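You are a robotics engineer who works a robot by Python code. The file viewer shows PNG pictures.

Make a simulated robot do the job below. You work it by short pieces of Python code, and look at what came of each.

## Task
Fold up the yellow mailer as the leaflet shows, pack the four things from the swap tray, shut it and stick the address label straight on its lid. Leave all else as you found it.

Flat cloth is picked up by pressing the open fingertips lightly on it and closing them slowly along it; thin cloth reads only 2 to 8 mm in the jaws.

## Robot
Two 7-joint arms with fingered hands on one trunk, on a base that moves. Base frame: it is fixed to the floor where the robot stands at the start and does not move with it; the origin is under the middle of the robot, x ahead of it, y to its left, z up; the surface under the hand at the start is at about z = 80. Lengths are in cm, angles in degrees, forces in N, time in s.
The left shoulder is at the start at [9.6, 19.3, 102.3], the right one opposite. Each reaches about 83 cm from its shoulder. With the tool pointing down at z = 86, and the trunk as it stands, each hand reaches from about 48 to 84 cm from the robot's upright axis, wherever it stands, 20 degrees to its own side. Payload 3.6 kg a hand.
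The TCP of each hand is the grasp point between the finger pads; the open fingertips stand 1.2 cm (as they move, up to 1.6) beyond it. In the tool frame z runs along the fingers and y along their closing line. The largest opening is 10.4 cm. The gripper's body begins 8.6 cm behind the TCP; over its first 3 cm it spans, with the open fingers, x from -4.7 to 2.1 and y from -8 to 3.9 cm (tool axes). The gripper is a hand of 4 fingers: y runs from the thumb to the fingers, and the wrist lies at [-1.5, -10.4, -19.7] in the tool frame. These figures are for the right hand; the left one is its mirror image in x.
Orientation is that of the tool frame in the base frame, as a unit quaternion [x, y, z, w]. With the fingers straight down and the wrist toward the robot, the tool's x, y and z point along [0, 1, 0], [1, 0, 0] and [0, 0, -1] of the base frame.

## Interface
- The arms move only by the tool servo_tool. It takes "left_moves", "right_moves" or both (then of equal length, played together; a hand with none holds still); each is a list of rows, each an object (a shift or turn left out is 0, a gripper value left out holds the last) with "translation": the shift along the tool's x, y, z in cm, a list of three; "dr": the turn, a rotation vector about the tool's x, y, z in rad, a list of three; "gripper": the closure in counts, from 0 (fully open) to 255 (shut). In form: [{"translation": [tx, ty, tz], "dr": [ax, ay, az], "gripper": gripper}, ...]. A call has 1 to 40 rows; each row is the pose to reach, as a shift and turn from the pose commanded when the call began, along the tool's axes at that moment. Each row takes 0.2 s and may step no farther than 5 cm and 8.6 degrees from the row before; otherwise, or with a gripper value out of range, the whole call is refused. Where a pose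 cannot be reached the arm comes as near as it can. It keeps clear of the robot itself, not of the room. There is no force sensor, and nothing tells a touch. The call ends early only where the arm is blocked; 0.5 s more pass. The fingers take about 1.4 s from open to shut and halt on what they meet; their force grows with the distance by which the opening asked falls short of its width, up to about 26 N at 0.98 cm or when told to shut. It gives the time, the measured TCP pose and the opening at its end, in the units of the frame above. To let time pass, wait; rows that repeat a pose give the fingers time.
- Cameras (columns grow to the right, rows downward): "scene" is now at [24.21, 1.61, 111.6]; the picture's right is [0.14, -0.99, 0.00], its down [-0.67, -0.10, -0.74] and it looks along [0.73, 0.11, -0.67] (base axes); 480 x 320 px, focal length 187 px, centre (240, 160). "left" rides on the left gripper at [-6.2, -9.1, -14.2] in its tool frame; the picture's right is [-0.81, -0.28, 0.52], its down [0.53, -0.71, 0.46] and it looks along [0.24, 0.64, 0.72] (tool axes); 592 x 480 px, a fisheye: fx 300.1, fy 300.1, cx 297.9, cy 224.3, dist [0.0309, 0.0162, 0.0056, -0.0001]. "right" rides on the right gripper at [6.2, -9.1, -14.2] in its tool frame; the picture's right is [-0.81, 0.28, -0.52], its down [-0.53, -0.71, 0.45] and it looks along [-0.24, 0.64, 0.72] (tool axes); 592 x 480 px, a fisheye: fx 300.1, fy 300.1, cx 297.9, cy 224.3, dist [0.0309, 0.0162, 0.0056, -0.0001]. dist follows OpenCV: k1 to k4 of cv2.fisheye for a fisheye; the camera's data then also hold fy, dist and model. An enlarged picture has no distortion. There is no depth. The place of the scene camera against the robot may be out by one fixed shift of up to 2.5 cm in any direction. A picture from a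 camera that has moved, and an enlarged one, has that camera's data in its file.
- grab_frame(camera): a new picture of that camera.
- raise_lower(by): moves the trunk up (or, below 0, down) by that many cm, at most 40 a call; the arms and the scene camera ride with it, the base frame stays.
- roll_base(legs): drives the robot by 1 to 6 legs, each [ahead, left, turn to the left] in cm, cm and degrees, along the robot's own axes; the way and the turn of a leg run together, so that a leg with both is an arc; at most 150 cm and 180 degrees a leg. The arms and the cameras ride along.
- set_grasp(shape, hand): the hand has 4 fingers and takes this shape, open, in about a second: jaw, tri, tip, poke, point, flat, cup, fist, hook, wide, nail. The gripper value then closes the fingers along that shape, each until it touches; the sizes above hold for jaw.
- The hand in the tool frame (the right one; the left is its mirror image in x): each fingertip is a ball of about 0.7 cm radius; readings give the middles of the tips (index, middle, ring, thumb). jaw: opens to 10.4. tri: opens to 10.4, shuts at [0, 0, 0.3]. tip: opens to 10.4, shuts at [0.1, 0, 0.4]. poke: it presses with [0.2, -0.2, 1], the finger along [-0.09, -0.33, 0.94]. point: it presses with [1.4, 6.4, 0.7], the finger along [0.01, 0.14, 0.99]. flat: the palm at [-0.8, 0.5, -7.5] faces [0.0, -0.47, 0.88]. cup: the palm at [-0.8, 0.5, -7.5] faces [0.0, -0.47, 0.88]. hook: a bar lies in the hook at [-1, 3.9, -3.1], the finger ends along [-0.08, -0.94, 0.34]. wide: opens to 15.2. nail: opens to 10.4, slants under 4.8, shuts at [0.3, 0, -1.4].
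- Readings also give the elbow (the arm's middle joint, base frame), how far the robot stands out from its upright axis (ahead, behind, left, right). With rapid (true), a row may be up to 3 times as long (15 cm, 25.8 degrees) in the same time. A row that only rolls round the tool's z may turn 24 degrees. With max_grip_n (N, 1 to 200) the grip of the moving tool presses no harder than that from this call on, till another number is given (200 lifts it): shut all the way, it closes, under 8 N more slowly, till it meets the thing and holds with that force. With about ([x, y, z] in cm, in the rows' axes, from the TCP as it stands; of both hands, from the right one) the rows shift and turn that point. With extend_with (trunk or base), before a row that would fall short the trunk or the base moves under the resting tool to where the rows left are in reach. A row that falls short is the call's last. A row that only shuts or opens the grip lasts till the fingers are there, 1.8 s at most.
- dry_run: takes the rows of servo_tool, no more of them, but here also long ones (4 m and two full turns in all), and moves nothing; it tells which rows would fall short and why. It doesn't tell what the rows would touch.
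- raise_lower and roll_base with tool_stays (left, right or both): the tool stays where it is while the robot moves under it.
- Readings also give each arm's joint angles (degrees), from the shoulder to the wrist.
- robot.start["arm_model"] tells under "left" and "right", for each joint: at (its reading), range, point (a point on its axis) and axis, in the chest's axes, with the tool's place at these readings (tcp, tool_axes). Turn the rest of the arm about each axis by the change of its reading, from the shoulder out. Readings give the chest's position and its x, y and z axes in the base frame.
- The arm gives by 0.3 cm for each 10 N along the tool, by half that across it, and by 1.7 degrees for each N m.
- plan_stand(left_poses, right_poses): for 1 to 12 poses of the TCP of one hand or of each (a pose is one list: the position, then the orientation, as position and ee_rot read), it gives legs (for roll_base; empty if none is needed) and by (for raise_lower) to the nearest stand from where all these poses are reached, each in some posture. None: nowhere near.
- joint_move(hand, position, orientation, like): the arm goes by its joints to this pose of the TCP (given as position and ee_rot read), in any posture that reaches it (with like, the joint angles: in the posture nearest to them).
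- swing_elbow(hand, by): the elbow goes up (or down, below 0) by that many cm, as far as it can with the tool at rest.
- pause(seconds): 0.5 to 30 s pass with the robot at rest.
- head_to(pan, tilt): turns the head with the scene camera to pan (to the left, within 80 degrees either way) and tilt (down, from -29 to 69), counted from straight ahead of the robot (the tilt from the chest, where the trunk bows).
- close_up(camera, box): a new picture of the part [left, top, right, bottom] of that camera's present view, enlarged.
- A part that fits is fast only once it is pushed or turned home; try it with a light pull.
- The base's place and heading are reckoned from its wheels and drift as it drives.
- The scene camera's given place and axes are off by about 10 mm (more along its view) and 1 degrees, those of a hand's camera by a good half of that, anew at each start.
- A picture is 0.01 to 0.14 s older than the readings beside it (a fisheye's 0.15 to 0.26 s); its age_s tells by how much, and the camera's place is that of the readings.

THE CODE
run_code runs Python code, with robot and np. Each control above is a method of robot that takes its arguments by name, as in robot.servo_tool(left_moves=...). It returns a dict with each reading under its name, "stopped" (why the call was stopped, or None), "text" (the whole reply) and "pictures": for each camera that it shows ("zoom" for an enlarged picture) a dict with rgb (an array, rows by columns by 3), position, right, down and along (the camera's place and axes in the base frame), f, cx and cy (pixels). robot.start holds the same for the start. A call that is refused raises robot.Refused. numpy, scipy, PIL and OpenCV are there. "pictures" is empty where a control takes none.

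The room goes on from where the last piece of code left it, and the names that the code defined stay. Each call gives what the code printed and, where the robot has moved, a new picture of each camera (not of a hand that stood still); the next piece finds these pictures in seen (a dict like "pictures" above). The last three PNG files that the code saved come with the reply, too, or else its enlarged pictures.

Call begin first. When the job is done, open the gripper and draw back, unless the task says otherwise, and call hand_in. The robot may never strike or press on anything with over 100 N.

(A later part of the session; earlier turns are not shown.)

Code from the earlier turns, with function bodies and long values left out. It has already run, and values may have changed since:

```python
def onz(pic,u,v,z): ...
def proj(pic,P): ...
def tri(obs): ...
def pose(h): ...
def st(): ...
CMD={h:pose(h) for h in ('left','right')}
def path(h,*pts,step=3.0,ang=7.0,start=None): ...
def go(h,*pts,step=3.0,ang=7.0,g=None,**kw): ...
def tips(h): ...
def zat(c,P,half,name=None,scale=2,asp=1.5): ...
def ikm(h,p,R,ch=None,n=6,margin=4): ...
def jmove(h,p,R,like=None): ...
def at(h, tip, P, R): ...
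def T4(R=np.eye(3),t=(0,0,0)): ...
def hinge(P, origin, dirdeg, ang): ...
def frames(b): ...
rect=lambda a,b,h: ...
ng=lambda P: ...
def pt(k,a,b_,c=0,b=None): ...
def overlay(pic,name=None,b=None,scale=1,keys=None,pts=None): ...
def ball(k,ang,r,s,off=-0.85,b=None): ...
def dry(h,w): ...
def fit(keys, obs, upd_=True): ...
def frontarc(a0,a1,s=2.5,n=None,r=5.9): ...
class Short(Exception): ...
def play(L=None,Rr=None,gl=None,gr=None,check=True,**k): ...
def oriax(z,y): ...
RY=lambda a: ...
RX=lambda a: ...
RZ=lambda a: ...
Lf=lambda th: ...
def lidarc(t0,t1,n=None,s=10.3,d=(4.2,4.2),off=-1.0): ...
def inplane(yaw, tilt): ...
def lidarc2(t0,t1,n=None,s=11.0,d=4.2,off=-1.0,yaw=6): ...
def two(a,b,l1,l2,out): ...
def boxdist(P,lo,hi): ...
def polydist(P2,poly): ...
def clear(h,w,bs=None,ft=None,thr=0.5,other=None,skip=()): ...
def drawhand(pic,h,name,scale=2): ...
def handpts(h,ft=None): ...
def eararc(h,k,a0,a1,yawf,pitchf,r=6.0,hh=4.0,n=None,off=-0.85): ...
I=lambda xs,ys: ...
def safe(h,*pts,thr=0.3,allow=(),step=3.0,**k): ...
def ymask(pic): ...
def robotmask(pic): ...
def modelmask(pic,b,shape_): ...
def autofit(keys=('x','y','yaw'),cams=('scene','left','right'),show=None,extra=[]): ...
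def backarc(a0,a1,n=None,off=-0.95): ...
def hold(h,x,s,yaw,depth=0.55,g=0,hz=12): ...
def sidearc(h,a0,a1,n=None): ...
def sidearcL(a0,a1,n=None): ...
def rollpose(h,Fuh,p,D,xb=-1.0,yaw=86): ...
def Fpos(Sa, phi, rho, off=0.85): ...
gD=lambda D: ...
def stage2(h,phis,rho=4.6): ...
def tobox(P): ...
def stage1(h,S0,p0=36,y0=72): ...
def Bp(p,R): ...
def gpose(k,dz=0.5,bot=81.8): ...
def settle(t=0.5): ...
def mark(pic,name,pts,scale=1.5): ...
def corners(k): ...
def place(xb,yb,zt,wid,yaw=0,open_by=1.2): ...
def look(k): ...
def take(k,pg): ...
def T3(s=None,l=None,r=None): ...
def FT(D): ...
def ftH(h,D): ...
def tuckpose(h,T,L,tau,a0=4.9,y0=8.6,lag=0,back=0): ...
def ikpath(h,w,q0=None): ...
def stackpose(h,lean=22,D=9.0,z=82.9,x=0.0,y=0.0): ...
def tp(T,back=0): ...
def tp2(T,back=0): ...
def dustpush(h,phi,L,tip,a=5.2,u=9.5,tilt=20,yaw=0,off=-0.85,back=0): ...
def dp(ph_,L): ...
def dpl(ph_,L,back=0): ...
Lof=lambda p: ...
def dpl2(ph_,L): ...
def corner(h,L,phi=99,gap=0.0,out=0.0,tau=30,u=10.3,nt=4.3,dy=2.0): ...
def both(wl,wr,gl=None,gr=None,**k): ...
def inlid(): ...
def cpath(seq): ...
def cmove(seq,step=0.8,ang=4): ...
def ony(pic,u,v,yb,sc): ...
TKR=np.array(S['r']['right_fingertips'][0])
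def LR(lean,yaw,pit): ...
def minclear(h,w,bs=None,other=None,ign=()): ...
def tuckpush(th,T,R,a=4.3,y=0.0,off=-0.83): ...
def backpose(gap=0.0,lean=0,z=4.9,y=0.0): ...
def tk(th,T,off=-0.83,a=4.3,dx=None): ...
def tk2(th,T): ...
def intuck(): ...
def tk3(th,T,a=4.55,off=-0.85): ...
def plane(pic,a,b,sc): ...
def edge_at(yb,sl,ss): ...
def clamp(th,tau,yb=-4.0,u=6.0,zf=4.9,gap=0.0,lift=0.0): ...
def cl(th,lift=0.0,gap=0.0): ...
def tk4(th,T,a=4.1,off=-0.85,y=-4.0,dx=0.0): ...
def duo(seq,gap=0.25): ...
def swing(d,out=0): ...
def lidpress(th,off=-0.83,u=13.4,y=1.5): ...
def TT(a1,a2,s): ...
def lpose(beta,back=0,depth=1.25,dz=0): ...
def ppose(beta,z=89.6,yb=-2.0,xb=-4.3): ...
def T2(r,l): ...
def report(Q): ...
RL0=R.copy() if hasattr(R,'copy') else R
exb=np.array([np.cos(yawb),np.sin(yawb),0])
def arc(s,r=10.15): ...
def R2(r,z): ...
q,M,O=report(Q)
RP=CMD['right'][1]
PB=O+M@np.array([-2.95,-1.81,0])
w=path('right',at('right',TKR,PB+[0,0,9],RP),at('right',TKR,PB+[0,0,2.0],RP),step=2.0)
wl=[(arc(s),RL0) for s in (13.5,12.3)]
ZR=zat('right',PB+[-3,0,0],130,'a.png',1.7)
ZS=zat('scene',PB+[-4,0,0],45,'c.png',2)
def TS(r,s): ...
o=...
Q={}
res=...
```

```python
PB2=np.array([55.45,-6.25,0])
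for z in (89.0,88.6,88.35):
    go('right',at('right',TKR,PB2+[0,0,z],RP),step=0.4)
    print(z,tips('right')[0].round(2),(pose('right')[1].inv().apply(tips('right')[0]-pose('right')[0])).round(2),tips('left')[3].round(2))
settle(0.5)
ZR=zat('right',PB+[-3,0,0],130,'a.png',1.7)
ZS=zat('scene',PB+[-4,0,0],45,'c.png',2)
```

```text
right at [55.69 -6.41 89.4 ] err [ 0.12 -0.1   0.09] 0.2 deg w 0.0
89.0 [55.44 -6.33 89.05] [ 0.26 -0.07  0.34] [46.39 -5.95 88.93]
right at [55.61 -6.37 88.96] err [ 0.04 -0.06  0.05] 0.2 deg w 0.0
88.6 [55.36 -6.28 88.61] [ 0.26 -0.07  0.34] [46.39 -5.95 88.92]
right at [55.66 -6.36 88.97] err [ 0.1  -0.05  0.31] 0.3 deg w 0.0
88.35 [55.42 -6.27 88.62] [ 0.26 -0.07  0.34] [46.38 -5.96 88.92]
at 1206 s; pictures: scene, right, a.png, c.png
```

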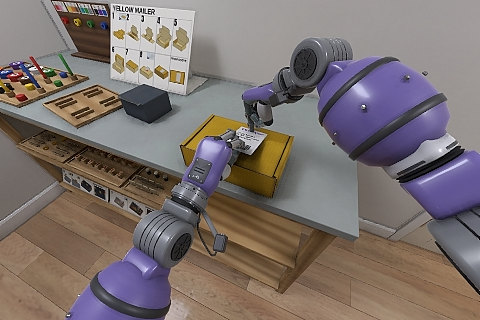

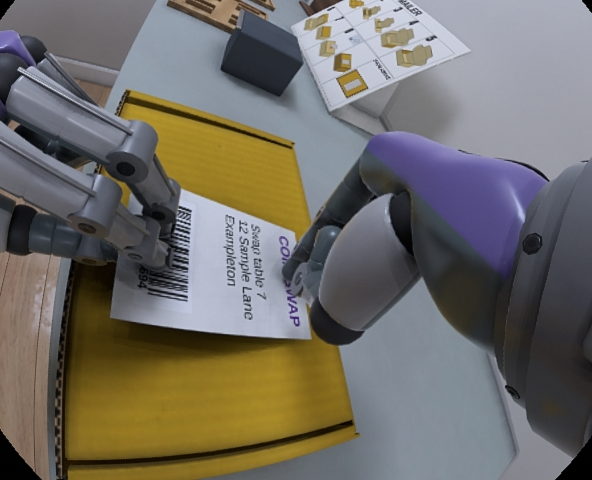

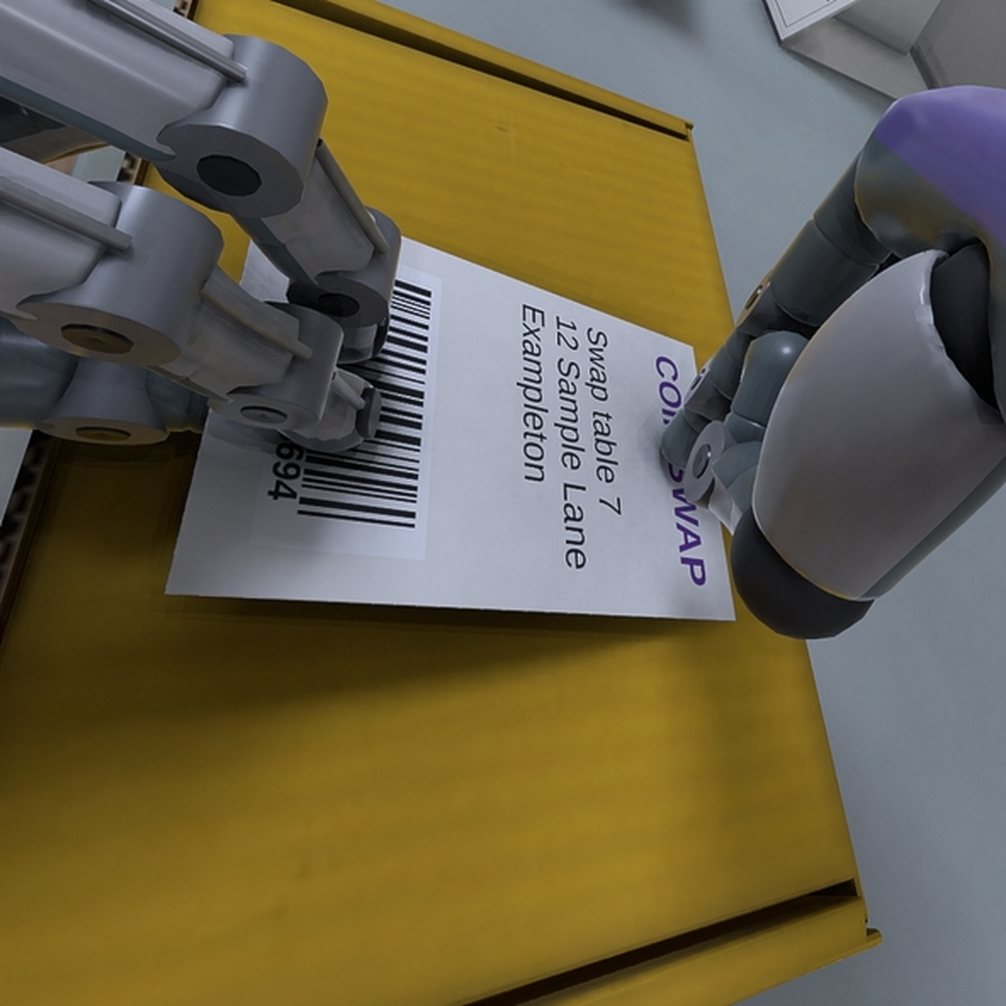

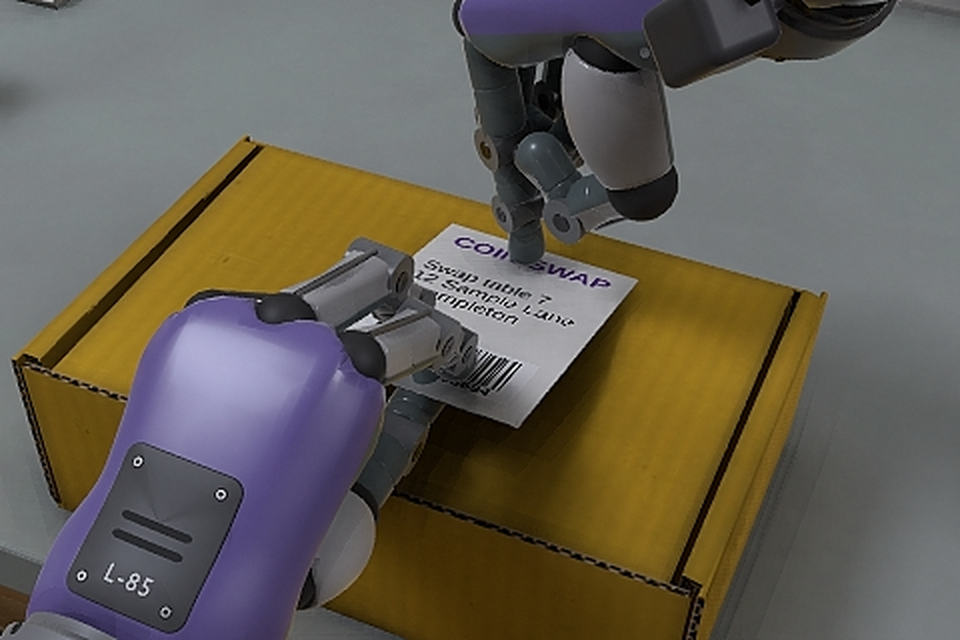

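```python
print(gD(1.0),gD(1.2))
go('right',at('right',TKR,PB2+[0,0,88.25],RP),step=0.4)
p,R=CMD['left']
yv=R.apply([0,1,0])
g=int(gD(1.1))
play(L=[(p+0.25*yv,R),(p+0.5*yv,R),(p+0.5*yv,R),(p+0.5*yv,R)],gl=g)
settle(0.5)
print(tips('left').round(2),tips('right')[0].round(2)); st()
ZR=zat('right',PB+[-3,0,0],130,'a.png',1.7)
ZL=zat('left',pt('floor',3,-2,8),120,'b.png',1.5)
ZS=zat('scene',PB+[-4,0,0],45,'c.png',2)
```

```text
255 255
right at [55.66 -6.37 88.98] err [ 0.09 -0.06  0.42] 0.4 deg w 0.0
left at [46.62 -5.97 89.68] err [-0.27 -0.07 -0.18] 0.2 deg w 0.49
[[47.21 -6.83 90.27]
 [47.19 -5.2  90.31]
 [40.66 -3.12 91.96]
 [46.52 -6.08 89.14]] [55.33 -6.19 88.74]
left [46.62 -5.98 89.68] y [ 0.41 -0.02  0.91] z [ 0.91 -0.05 -0.41] w 0.42 tri J [13.7, 1.6, -1.9, 126.8, 8.7, -6.2, -7.5] elb [-3.54 -2.08 81.48]
right [55.45 -6.41 89.01] y [0.47 0.88 0.09] z [ 0.05  0.08 -1.  ] w 0.0 poke J [97.5, 0.0, -56.9, 65.6, 59.5, -64.9, -9.4] elb [ 32.25 -38.6  101.17]
t 1208.1 base [4.52, -46.36, 17.2] trunk [-35.4, 18.3] chest [  1.4  -22.15 113.22]
at 1208 s; pictures: scene, left, a.png, b.png, c.png
```

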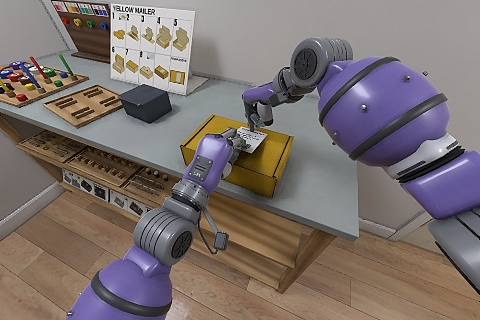

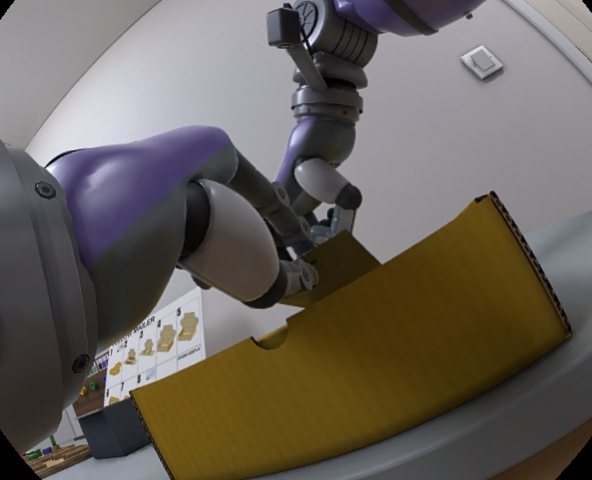

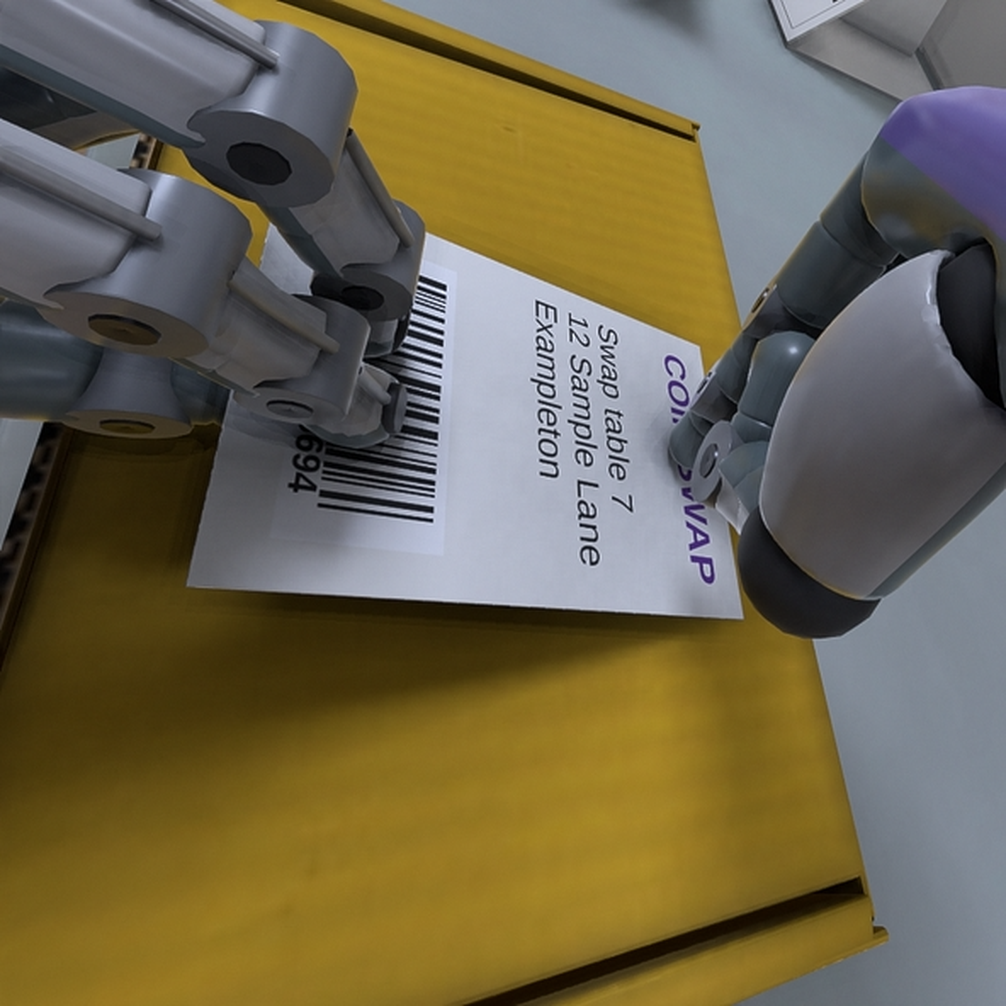

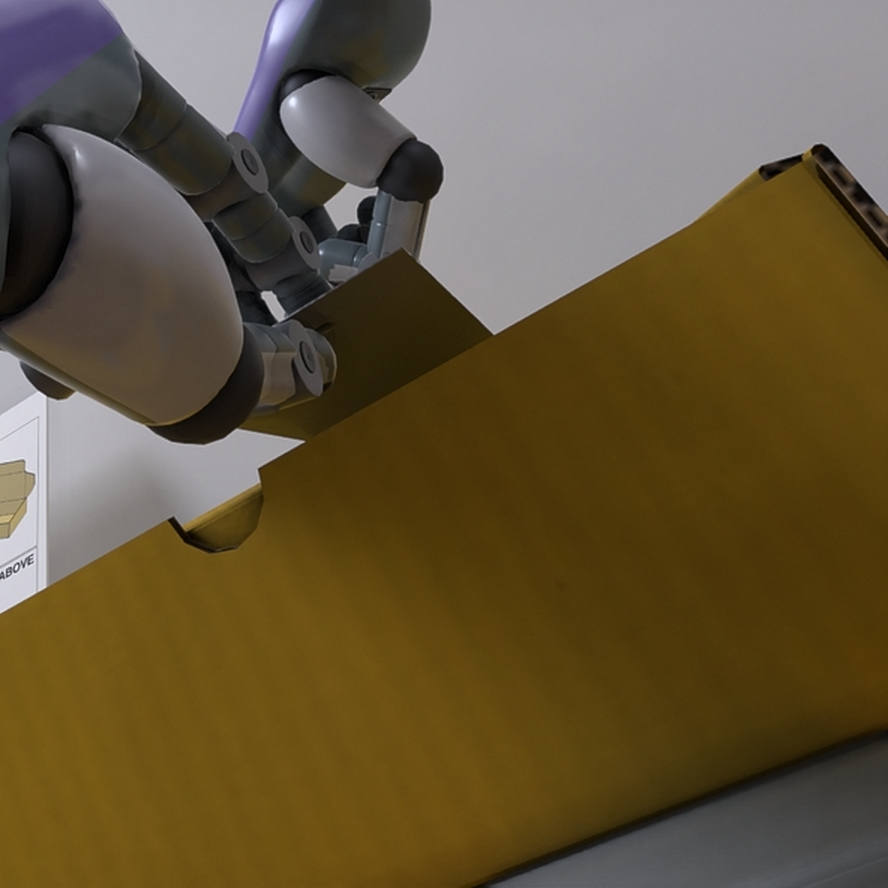

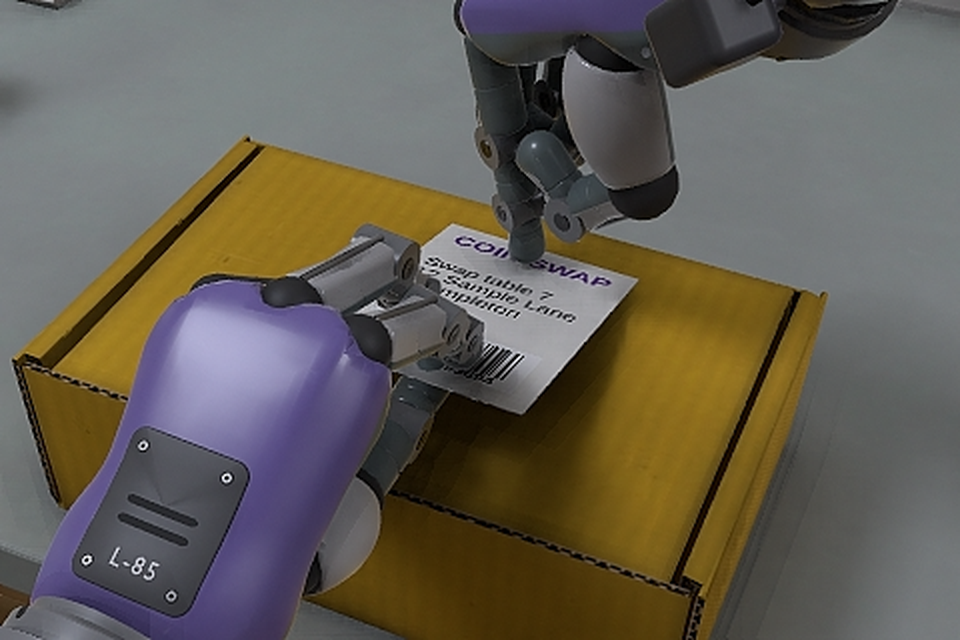

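```python
p,R=CMD['left']
play(L=[(p+0.1*yv,R)]*4,gl=230)
settle(0.5)
print(tips('left').round(2),tips('right')[0].round(2)); st()
ZR=zat('right',PB+[-3,0,0],130,'a.png',1.7)
ZL=zat('left',pt('floor',3,-2,8),120,'b.png',1.5)
ZS=zat('scene',PB+[-4,0,0],45,'c.png',2)
```

```text
left at [46.88 -6.12 90.04] err [-0.05 -0.22  0.09] 0.2 deg w 1.05
[[47.59 -6.99 90.95]
 [47.67 -5.29 90.87]
 [40.92 -3.25 92.33]
 [46.57 -6.18 89.16]] [55.51 -5.85 88.67]
left [46.88 -6.11 90.05] y [ 0.41 -0.02  0.91] z [ 0.91 -0.05 -0.41] w 1.05 tri J [14.0, 1.4, -1.9, 126.9, 8.6, -6.6, -7.5] elb [-3.19 -2.13 81.75]
right [55.49 -6.38 89.  ] y [0.47 0.88 0.09] z [ 0.05  0.08 -1.  ] w 0.0 poke J [97.5, 0.0, -56.9, 65.7, 59.5, -64.8, -9.4] elb [ 32.25 -38.6  101.17]
t 1209.9 base [4.52, -46.35, 17.2] trunk [-35.4, 18.3] chest [  1.43 -22.14 113.21]
at 1210 s; pictures: scene, left, a.png, b.png, c.png
```

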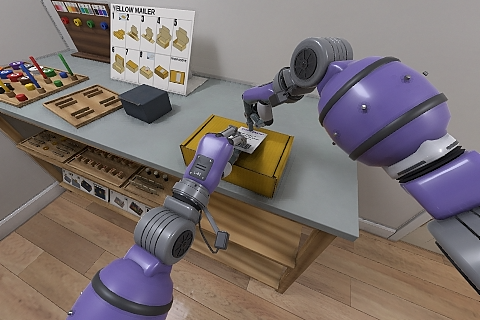

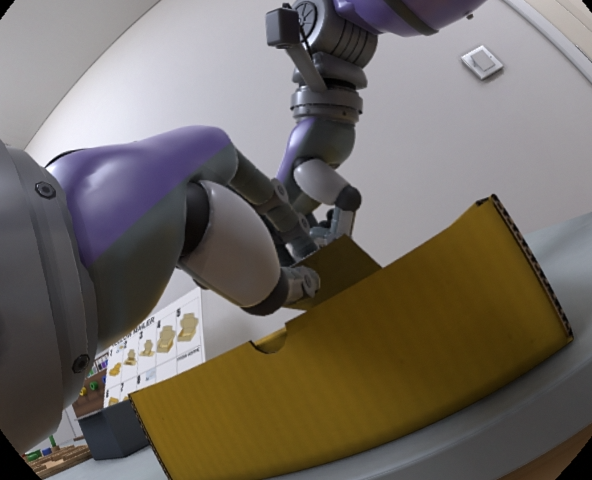

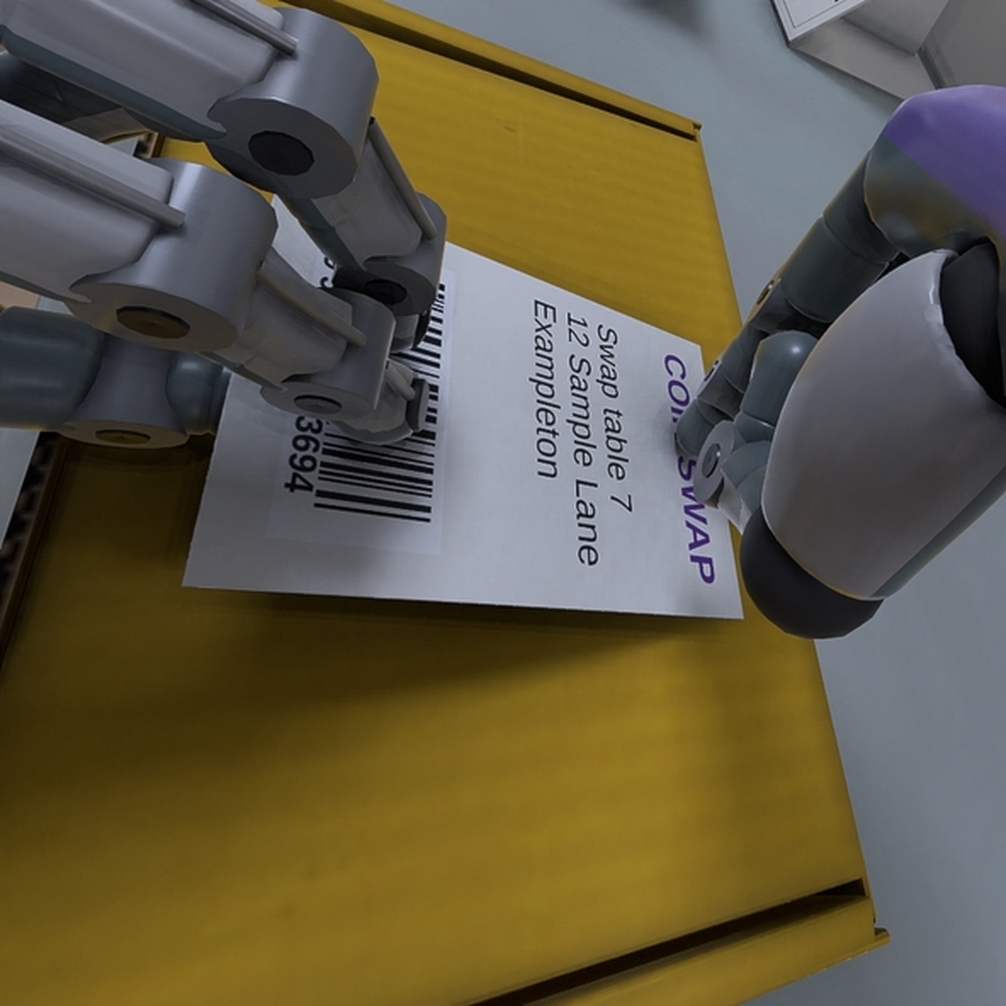

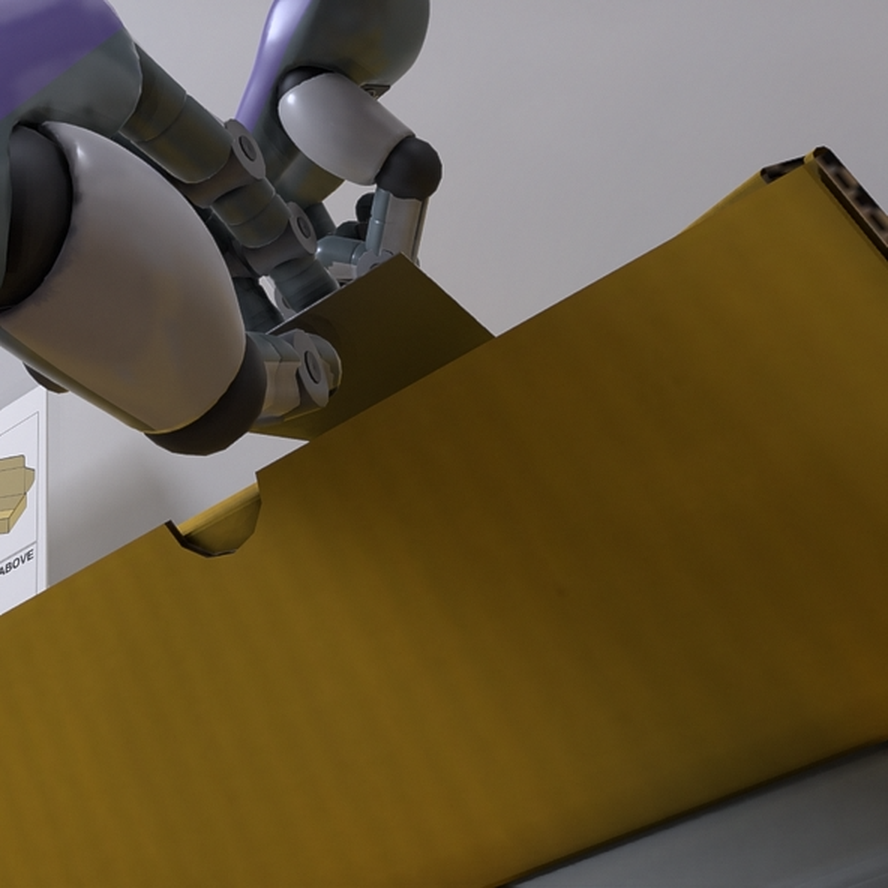

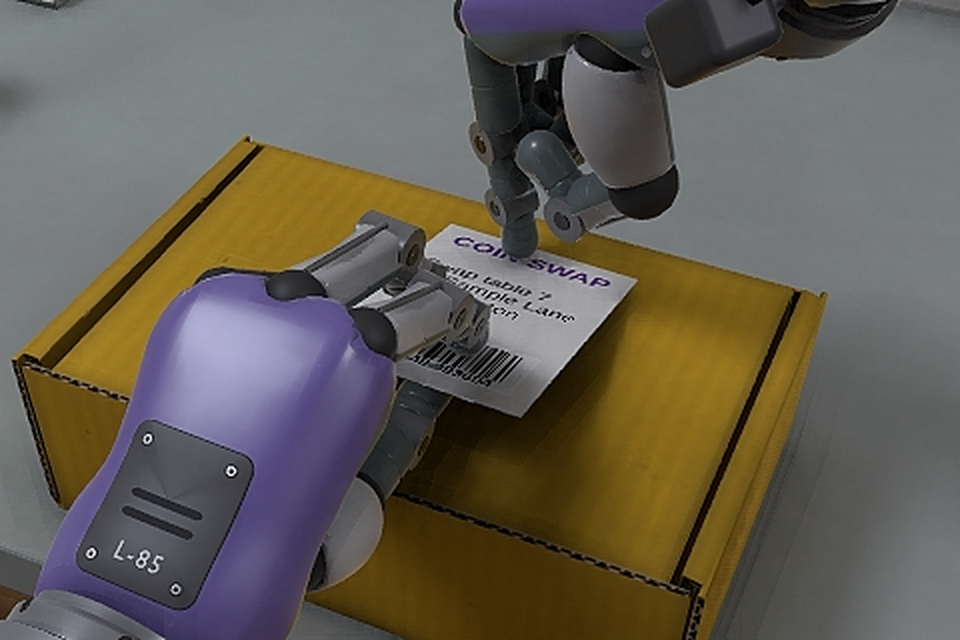

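```python
p,R=CMD['left']
w=[(p-exb*d+np.array([0,0,-min(0.25,0.25*d)]),R) for d in np.arange(0.3,3.7,0.3)]
play(L=w)
settle(0.6)
print(tips('left').round(2),tips('right')[0].round(2)); st()
ZR=zat('right',PB+[-3,0,0],130,'a.png',1.7)
ZS=zat('scene',PB+[-4,0,0],45,'c.png',2)
```

```text
left at [43.22 -6.   89.72] err [-0.11 -0.22  0.02] 0.2 deg w 1.05
[[44.02 -6.84 90.65]
 [44.09 -5.14 90.67]
 [38.02 -3.17 91.39]
 [43.02 -5.95 88.39]] [55.33 -6.22 88.32]
left [43.22 -6.   89.71] y [ 0.41 -0.02  0.91] z [ 0.91 -0.05 -0.41] w 1.05 tri J [6.6, 2.1, -1.9, 131.7, 8.7, -3.9, -7.3] elb [-7.26 -1.83 82.35]
right [55.59 -6.31 88.63] y [0.47 0.88 0.09] z [ 0.04  0.08 -1.  ] w 0.0 poke J [97.3, -0.1, -57.1, 65.5, 59.4, -64.8, -9.5] elb [ 32.68 -38.67 101.02]
t 1213.4 base [4.52, -46.36, 17.2] trunk [-35.4, 18.3] chest [  1.45 -22.13 113.21]
at 1213 s; pictures: scene, right, left, a.png, c.png
```

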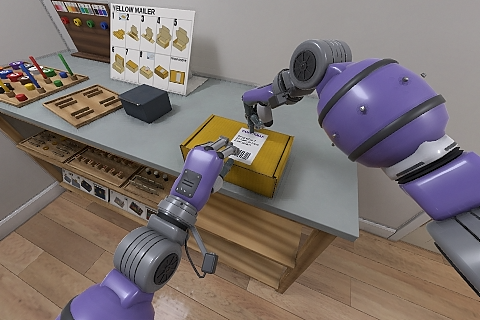

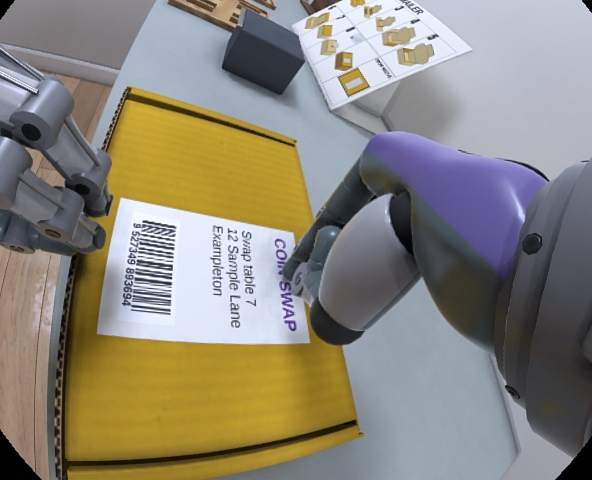

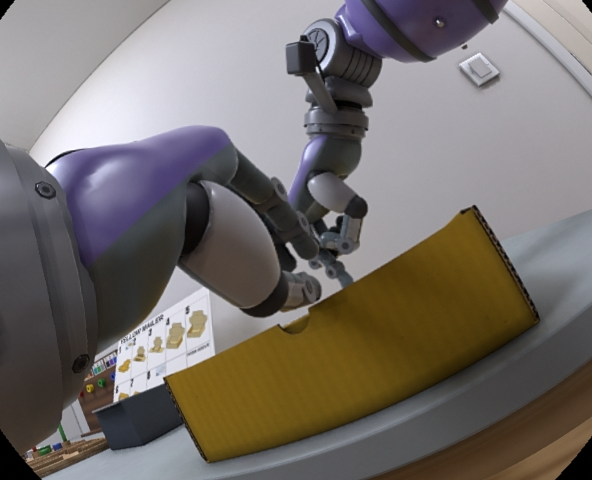

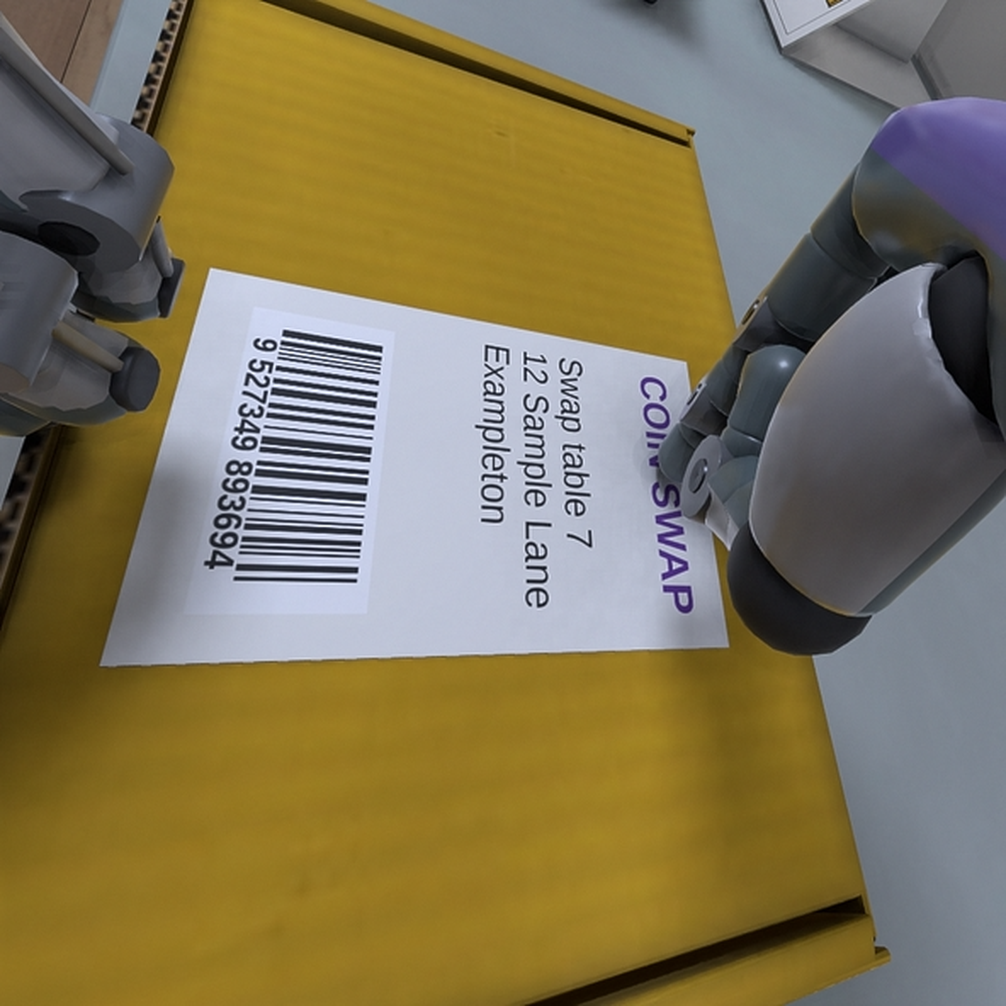

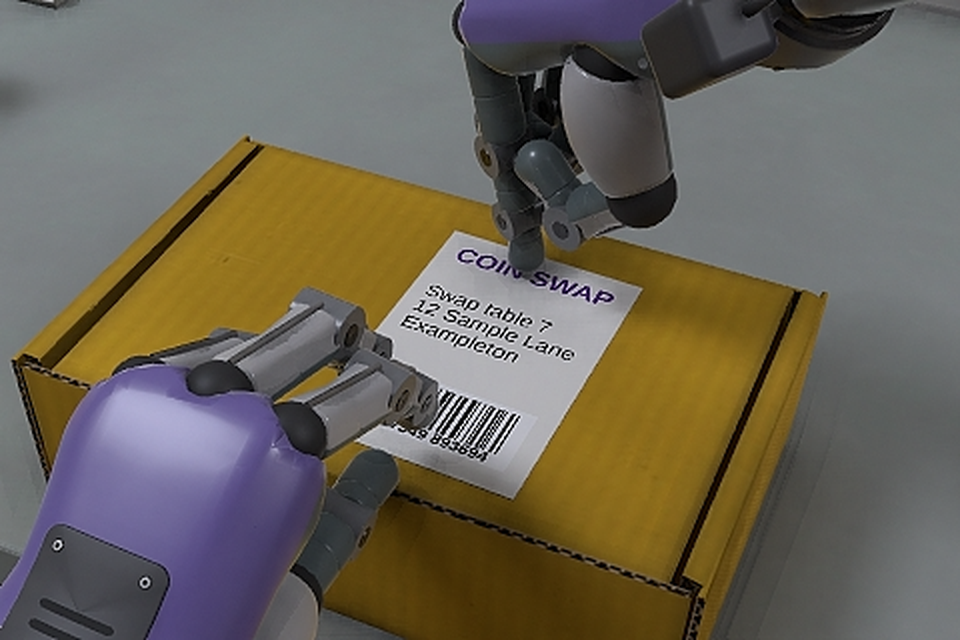

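```python
p,R=CMD['left']
go('left',(p+np.array([-0.3,0,1.5]),R),(p+np.array([-2.5,3,9]),R),step=1.5)
settle(0.6)
ZR=zat('right',PB+[-3,0,0],130,'a.png',1.7)
ZS=zat('scene',PB+[-4,0,0],45,'c.png',2)
ZL=zat('left',pt('floor',0,-1,7.5),150,'b.png',1.5)
st()
```

```text
DRY: left hand would fall short: row 6, 7, 8 (row 6: joint 4 at its end (1 is at the shoulder); short by 0.3 cm and 0.0 degrees; the last pose is in reach with the trunk moved by 5.0 cm; with extend_with the robot looks for a place from which the rows are in reach)
left fingertips at the last pose, as now bent (base frame): [[43.1, -15.4, 99.7], [42.7, -13.8, 99.7], [36.4, -13.7, 100.3], [41.9, -14.9, 97.4]]
Traceback (most recent call last):
  File "code239", line 2, in <module>
    go('left',(p+np.array([-0.3,0,1.5]),R),(p+np.array([-2.5,3,9]),R),step=1.5)
    ~~^^^^^^^^^^^^^^^^^^^^^^^^^^^^^^^^^^^^^^^^^^^^^^^^^^^^^^^^^^^^^^^^^^^^^^^^^
  File "code9", line 44, in go
    return play(L=w,gl=g,**kw) if h=='left' else play(Rr=w,gr=g,**kw)
           ~~~~^^^^^^^^^^^^^^^
  File "code36", line 11, in play
    print('DRY:',t[:600]); raise Short('dry run failed, nothing moved')
                           ^^^^^^^^^^^^^^^^^^^^^^^^^^^^^^^^^^^^^^^^^^^^
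Short: dry run failed, nothing moved
at 1213 s; pictures: scene
```

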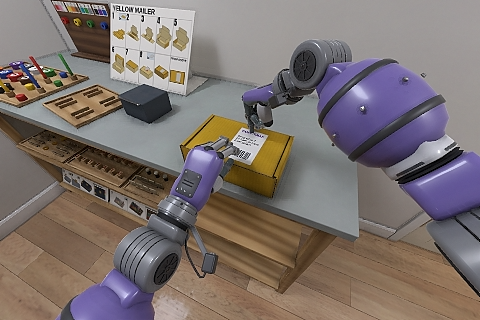

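```python
p,R=CMD['left']
go('left',(p+np.array([0,0,1.5]),R),(p+np.array([2,7,9]),R),step=1.5)
settle(0.6)
ZR=zat('right',PB+[-3,0,0],130,'a.png',1.7)
ZS=zat('scene',PB+[-4,0,0],45,'c.png',2)
ZL=zat('left',pt('floor',0,-1,7.5),150,'b.png',1.5)
st()
```

```text
left at [45.08  1.31 98.72] err [-0.25  0.09  0.02] 0.2 deg w 1.05
left [45.06  1.29 98.71] y [ 0.41 -0.02  0.91] z [ 0.91 -0.05 -0.41] w 1.05 tri J [16.9, 13.0, 11.0, 140.6, 17.7, -23.9, 1.1] elb [-1.75  4.28 81.76]
right [55.59 -6.31 88.63] y [0.47 0.88 0.09] z [ 0.04  0.08 -1.  ] w 0.0 poke J [97.3, -0.1, -57.1, 65.5, 59.4, -64.8, -9.5] elb [ 32.68 -38.67 101.02]
t 1216.1 base [4.52, -46.36, 17.2] trunk [-35.4, 18.3] chest [  1.45 -22.13 113.21]
at 1216 s; pictures: scene, left, a.png, c.png, b.png
```

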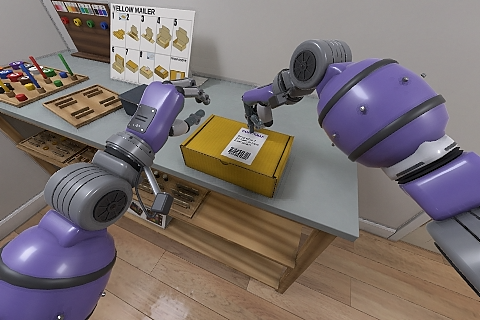

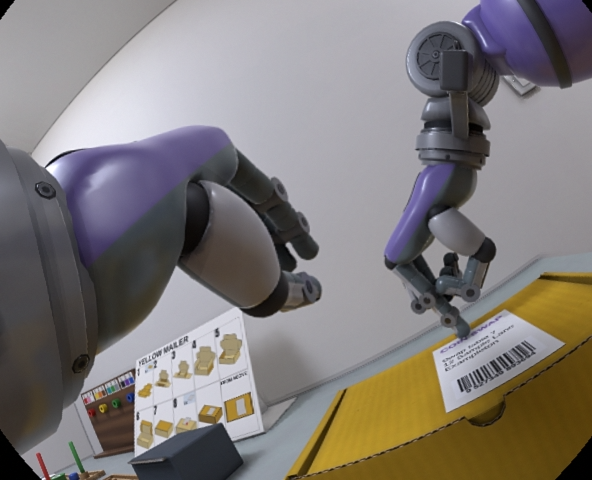

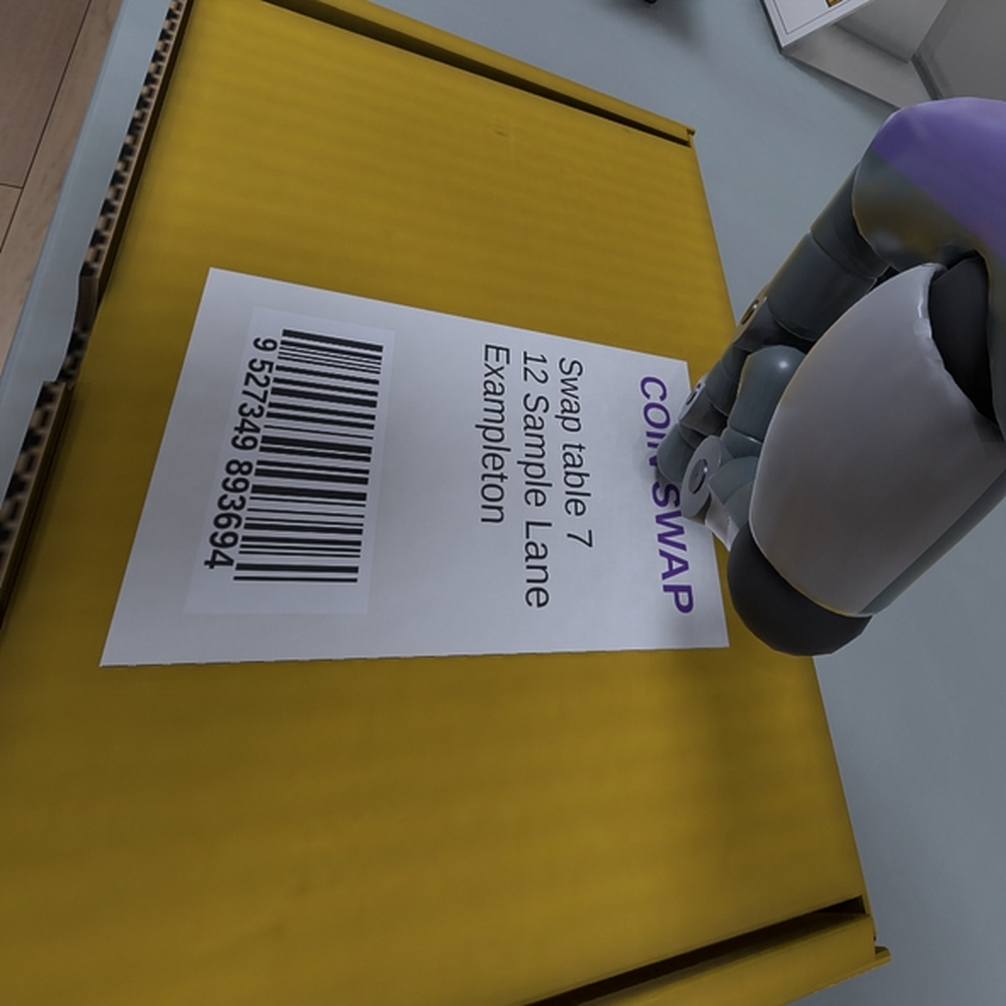

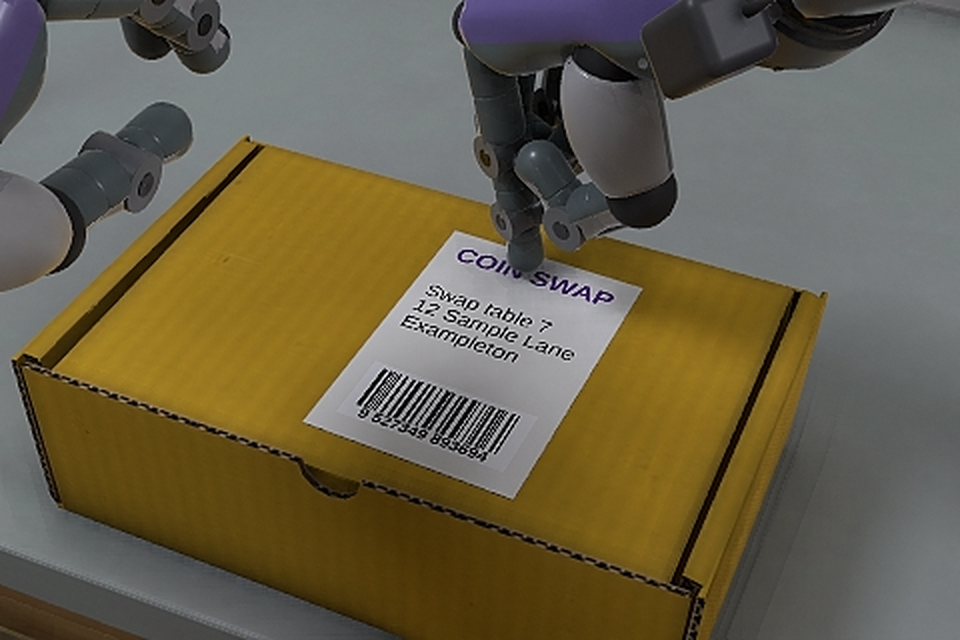

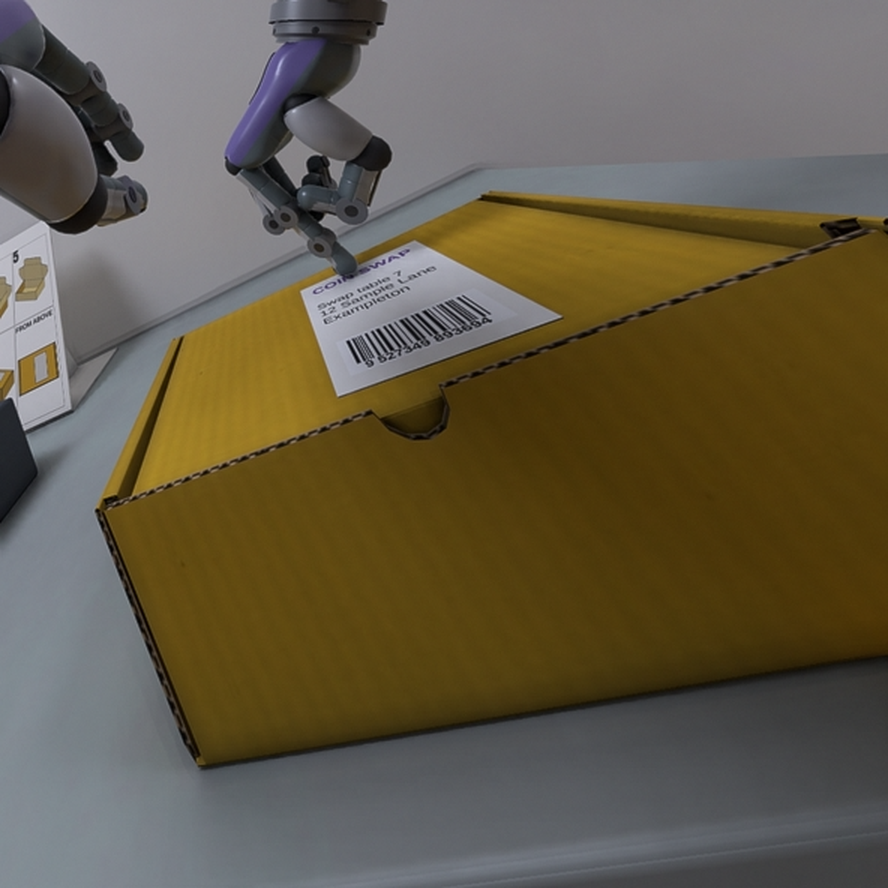

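```python
o={'RL':((686,361),(455,231)),'RR':((729,647),(642,288)),'FR':((100,666),(514,499)),'FL':((210,268),(303,421)),'lidR':((862,896),(797,291)),'lidL':((687,146),(265,145))}
Q={}
for k,(r,s) in o.items():
    Q[k],res=TS(r,s); print(k,Q[k].round(2),res)
report(Q)
# plane-based, right camera only
def zl(x): return 87.67+(x-58.8)*0.35/14.9
Q2={}
for k,(r,s) in o.items():
    P=R2(r,87.6); P=R2(r,zl(P[0])); Q2[k]=P
q,M,O=report(Q2)
print('centre',np.mean([q[k] for k in ('RL','RR','FR','FL')],0).round(2))
# lid side edge direction in the right picture
for a,b in (((862,896),(524,1003)),((687,146),(262,3))):
    A=R2(a,87.67); B=R2(b,87.5); B=R2(b,zl(B[0])); d=A-B; print('lid side yaw',np.degrees(np.arctan2(d[1],d[0])).round(2))
for a,b in (('RR','FR'),('RL','FL')):
    d=Q2[a]-Q2[b]; print('label side yaw',np.degrees(np.arctan2(d[1],d[0])).round(2))
```

```text
RL [56.77 -3.02 87.53] 0.11
RR [ 56.71 -10.53  87.13] 0.02
FR [44.94 -9.95 87.17] 0.05
FL [45.37 -2.39 87.26] 0.07
lidR [ 59.08 -15.8   86.98] 0.01
lidL [58.53  6.   87.88] 0.04
lid width 21.83 yaw 1.45 {'RL': [-1.98, 1.94, 0.02], 'RR': [-2.23, -5.58, -0.07], 'FR': [-13.98, -4.7, -0.07], 'FL': [-13.36, 2.84, -0.29], 'lidR': [0.0, -10.92, 0.0], 'lidL': [0.0, 10.92, -0.0]}
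rear edge len 7.52 yaw -1.89 roll 0.68 side len 11.78 side yaw -4.28 slope 0.0 rear mid [-2.11 -1.82 -0.03]
lid width 22.03 yaw -0.8 {'RL': [-1.86, 1.68, -0.04], 'RR': [-2.19, -5.96, -0.05], 'FR': [-13.6, -5.45, -0.32], 'FL': [-13.27, 2.11, -0.31], 'lidR': [0.0, -11.02, -0.0], 'lidL': [-0.0, 11.02, 0.0]}
rear edge len 7.65 yaw -2.48 roll 0.06 side len 11.42 side yaw -2.52 slope -1.3 rear mid [-2.03 -2.14 -0.05]
centre [-7.73 -1.9  -0.18]
lid side yaw -1.77
lid side yaw -0.44
label side yaw -3.32
label side yaw -2.96
at 1216 s; pictures: none, as the robot has not moved
```

```python
p,R=CMD['right']
go('right',(p+np.array([0,0,1.5]),R),step=0.5)
go('right',(np.array([61,-3,101.]),R),step=2.5)
settle(0.8)
ZR=zat('right',pt('floor',0,0,7.5),150,'a.png',2)
print(ZR['position'] if 'position' in ZR else ZR.keys())
ZS=zat('scene',PB+[-4,0,0],45,'c.png',2)
st()
```

```text
right at [55.6  -6.22 90.09] err [0.04 0.09 0.03] 0.1 deg w 0.0
right at [ 61.07  -3.12 101.02] err [ 0.07 -0.12  0.02] 0.1 deg w 0.0
[ 50.87  -9.65 114.31]
left [45.11  1.22 98.76] y [ 0.41 -0.02  0.91] z [ 0.91 -0.05 -0.41] w 1.05 tri J [16.9, 13.6, 10.7, 140.7, 16.4, -23.9, 2.7] elb [-1.58  4.8  82.06]
right [ 61.06  -3.09 100.99] y [0.47 0.88 0.09] z [ 0.04  0.08 -1.  ] w 0.0 poke J [125.9, -19.9, -62.6, 15.1, 86.3, -63.4, -31.0] elb [ 31.27 -28.28 115.51]
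t 1219.8 base [4.52, -46.36, 17.2] trunk [-35.4, 18.3] chest [  1.58 -22.12 113.14]
at 1220 s; pictures: scene, right, a.png, c.png
```

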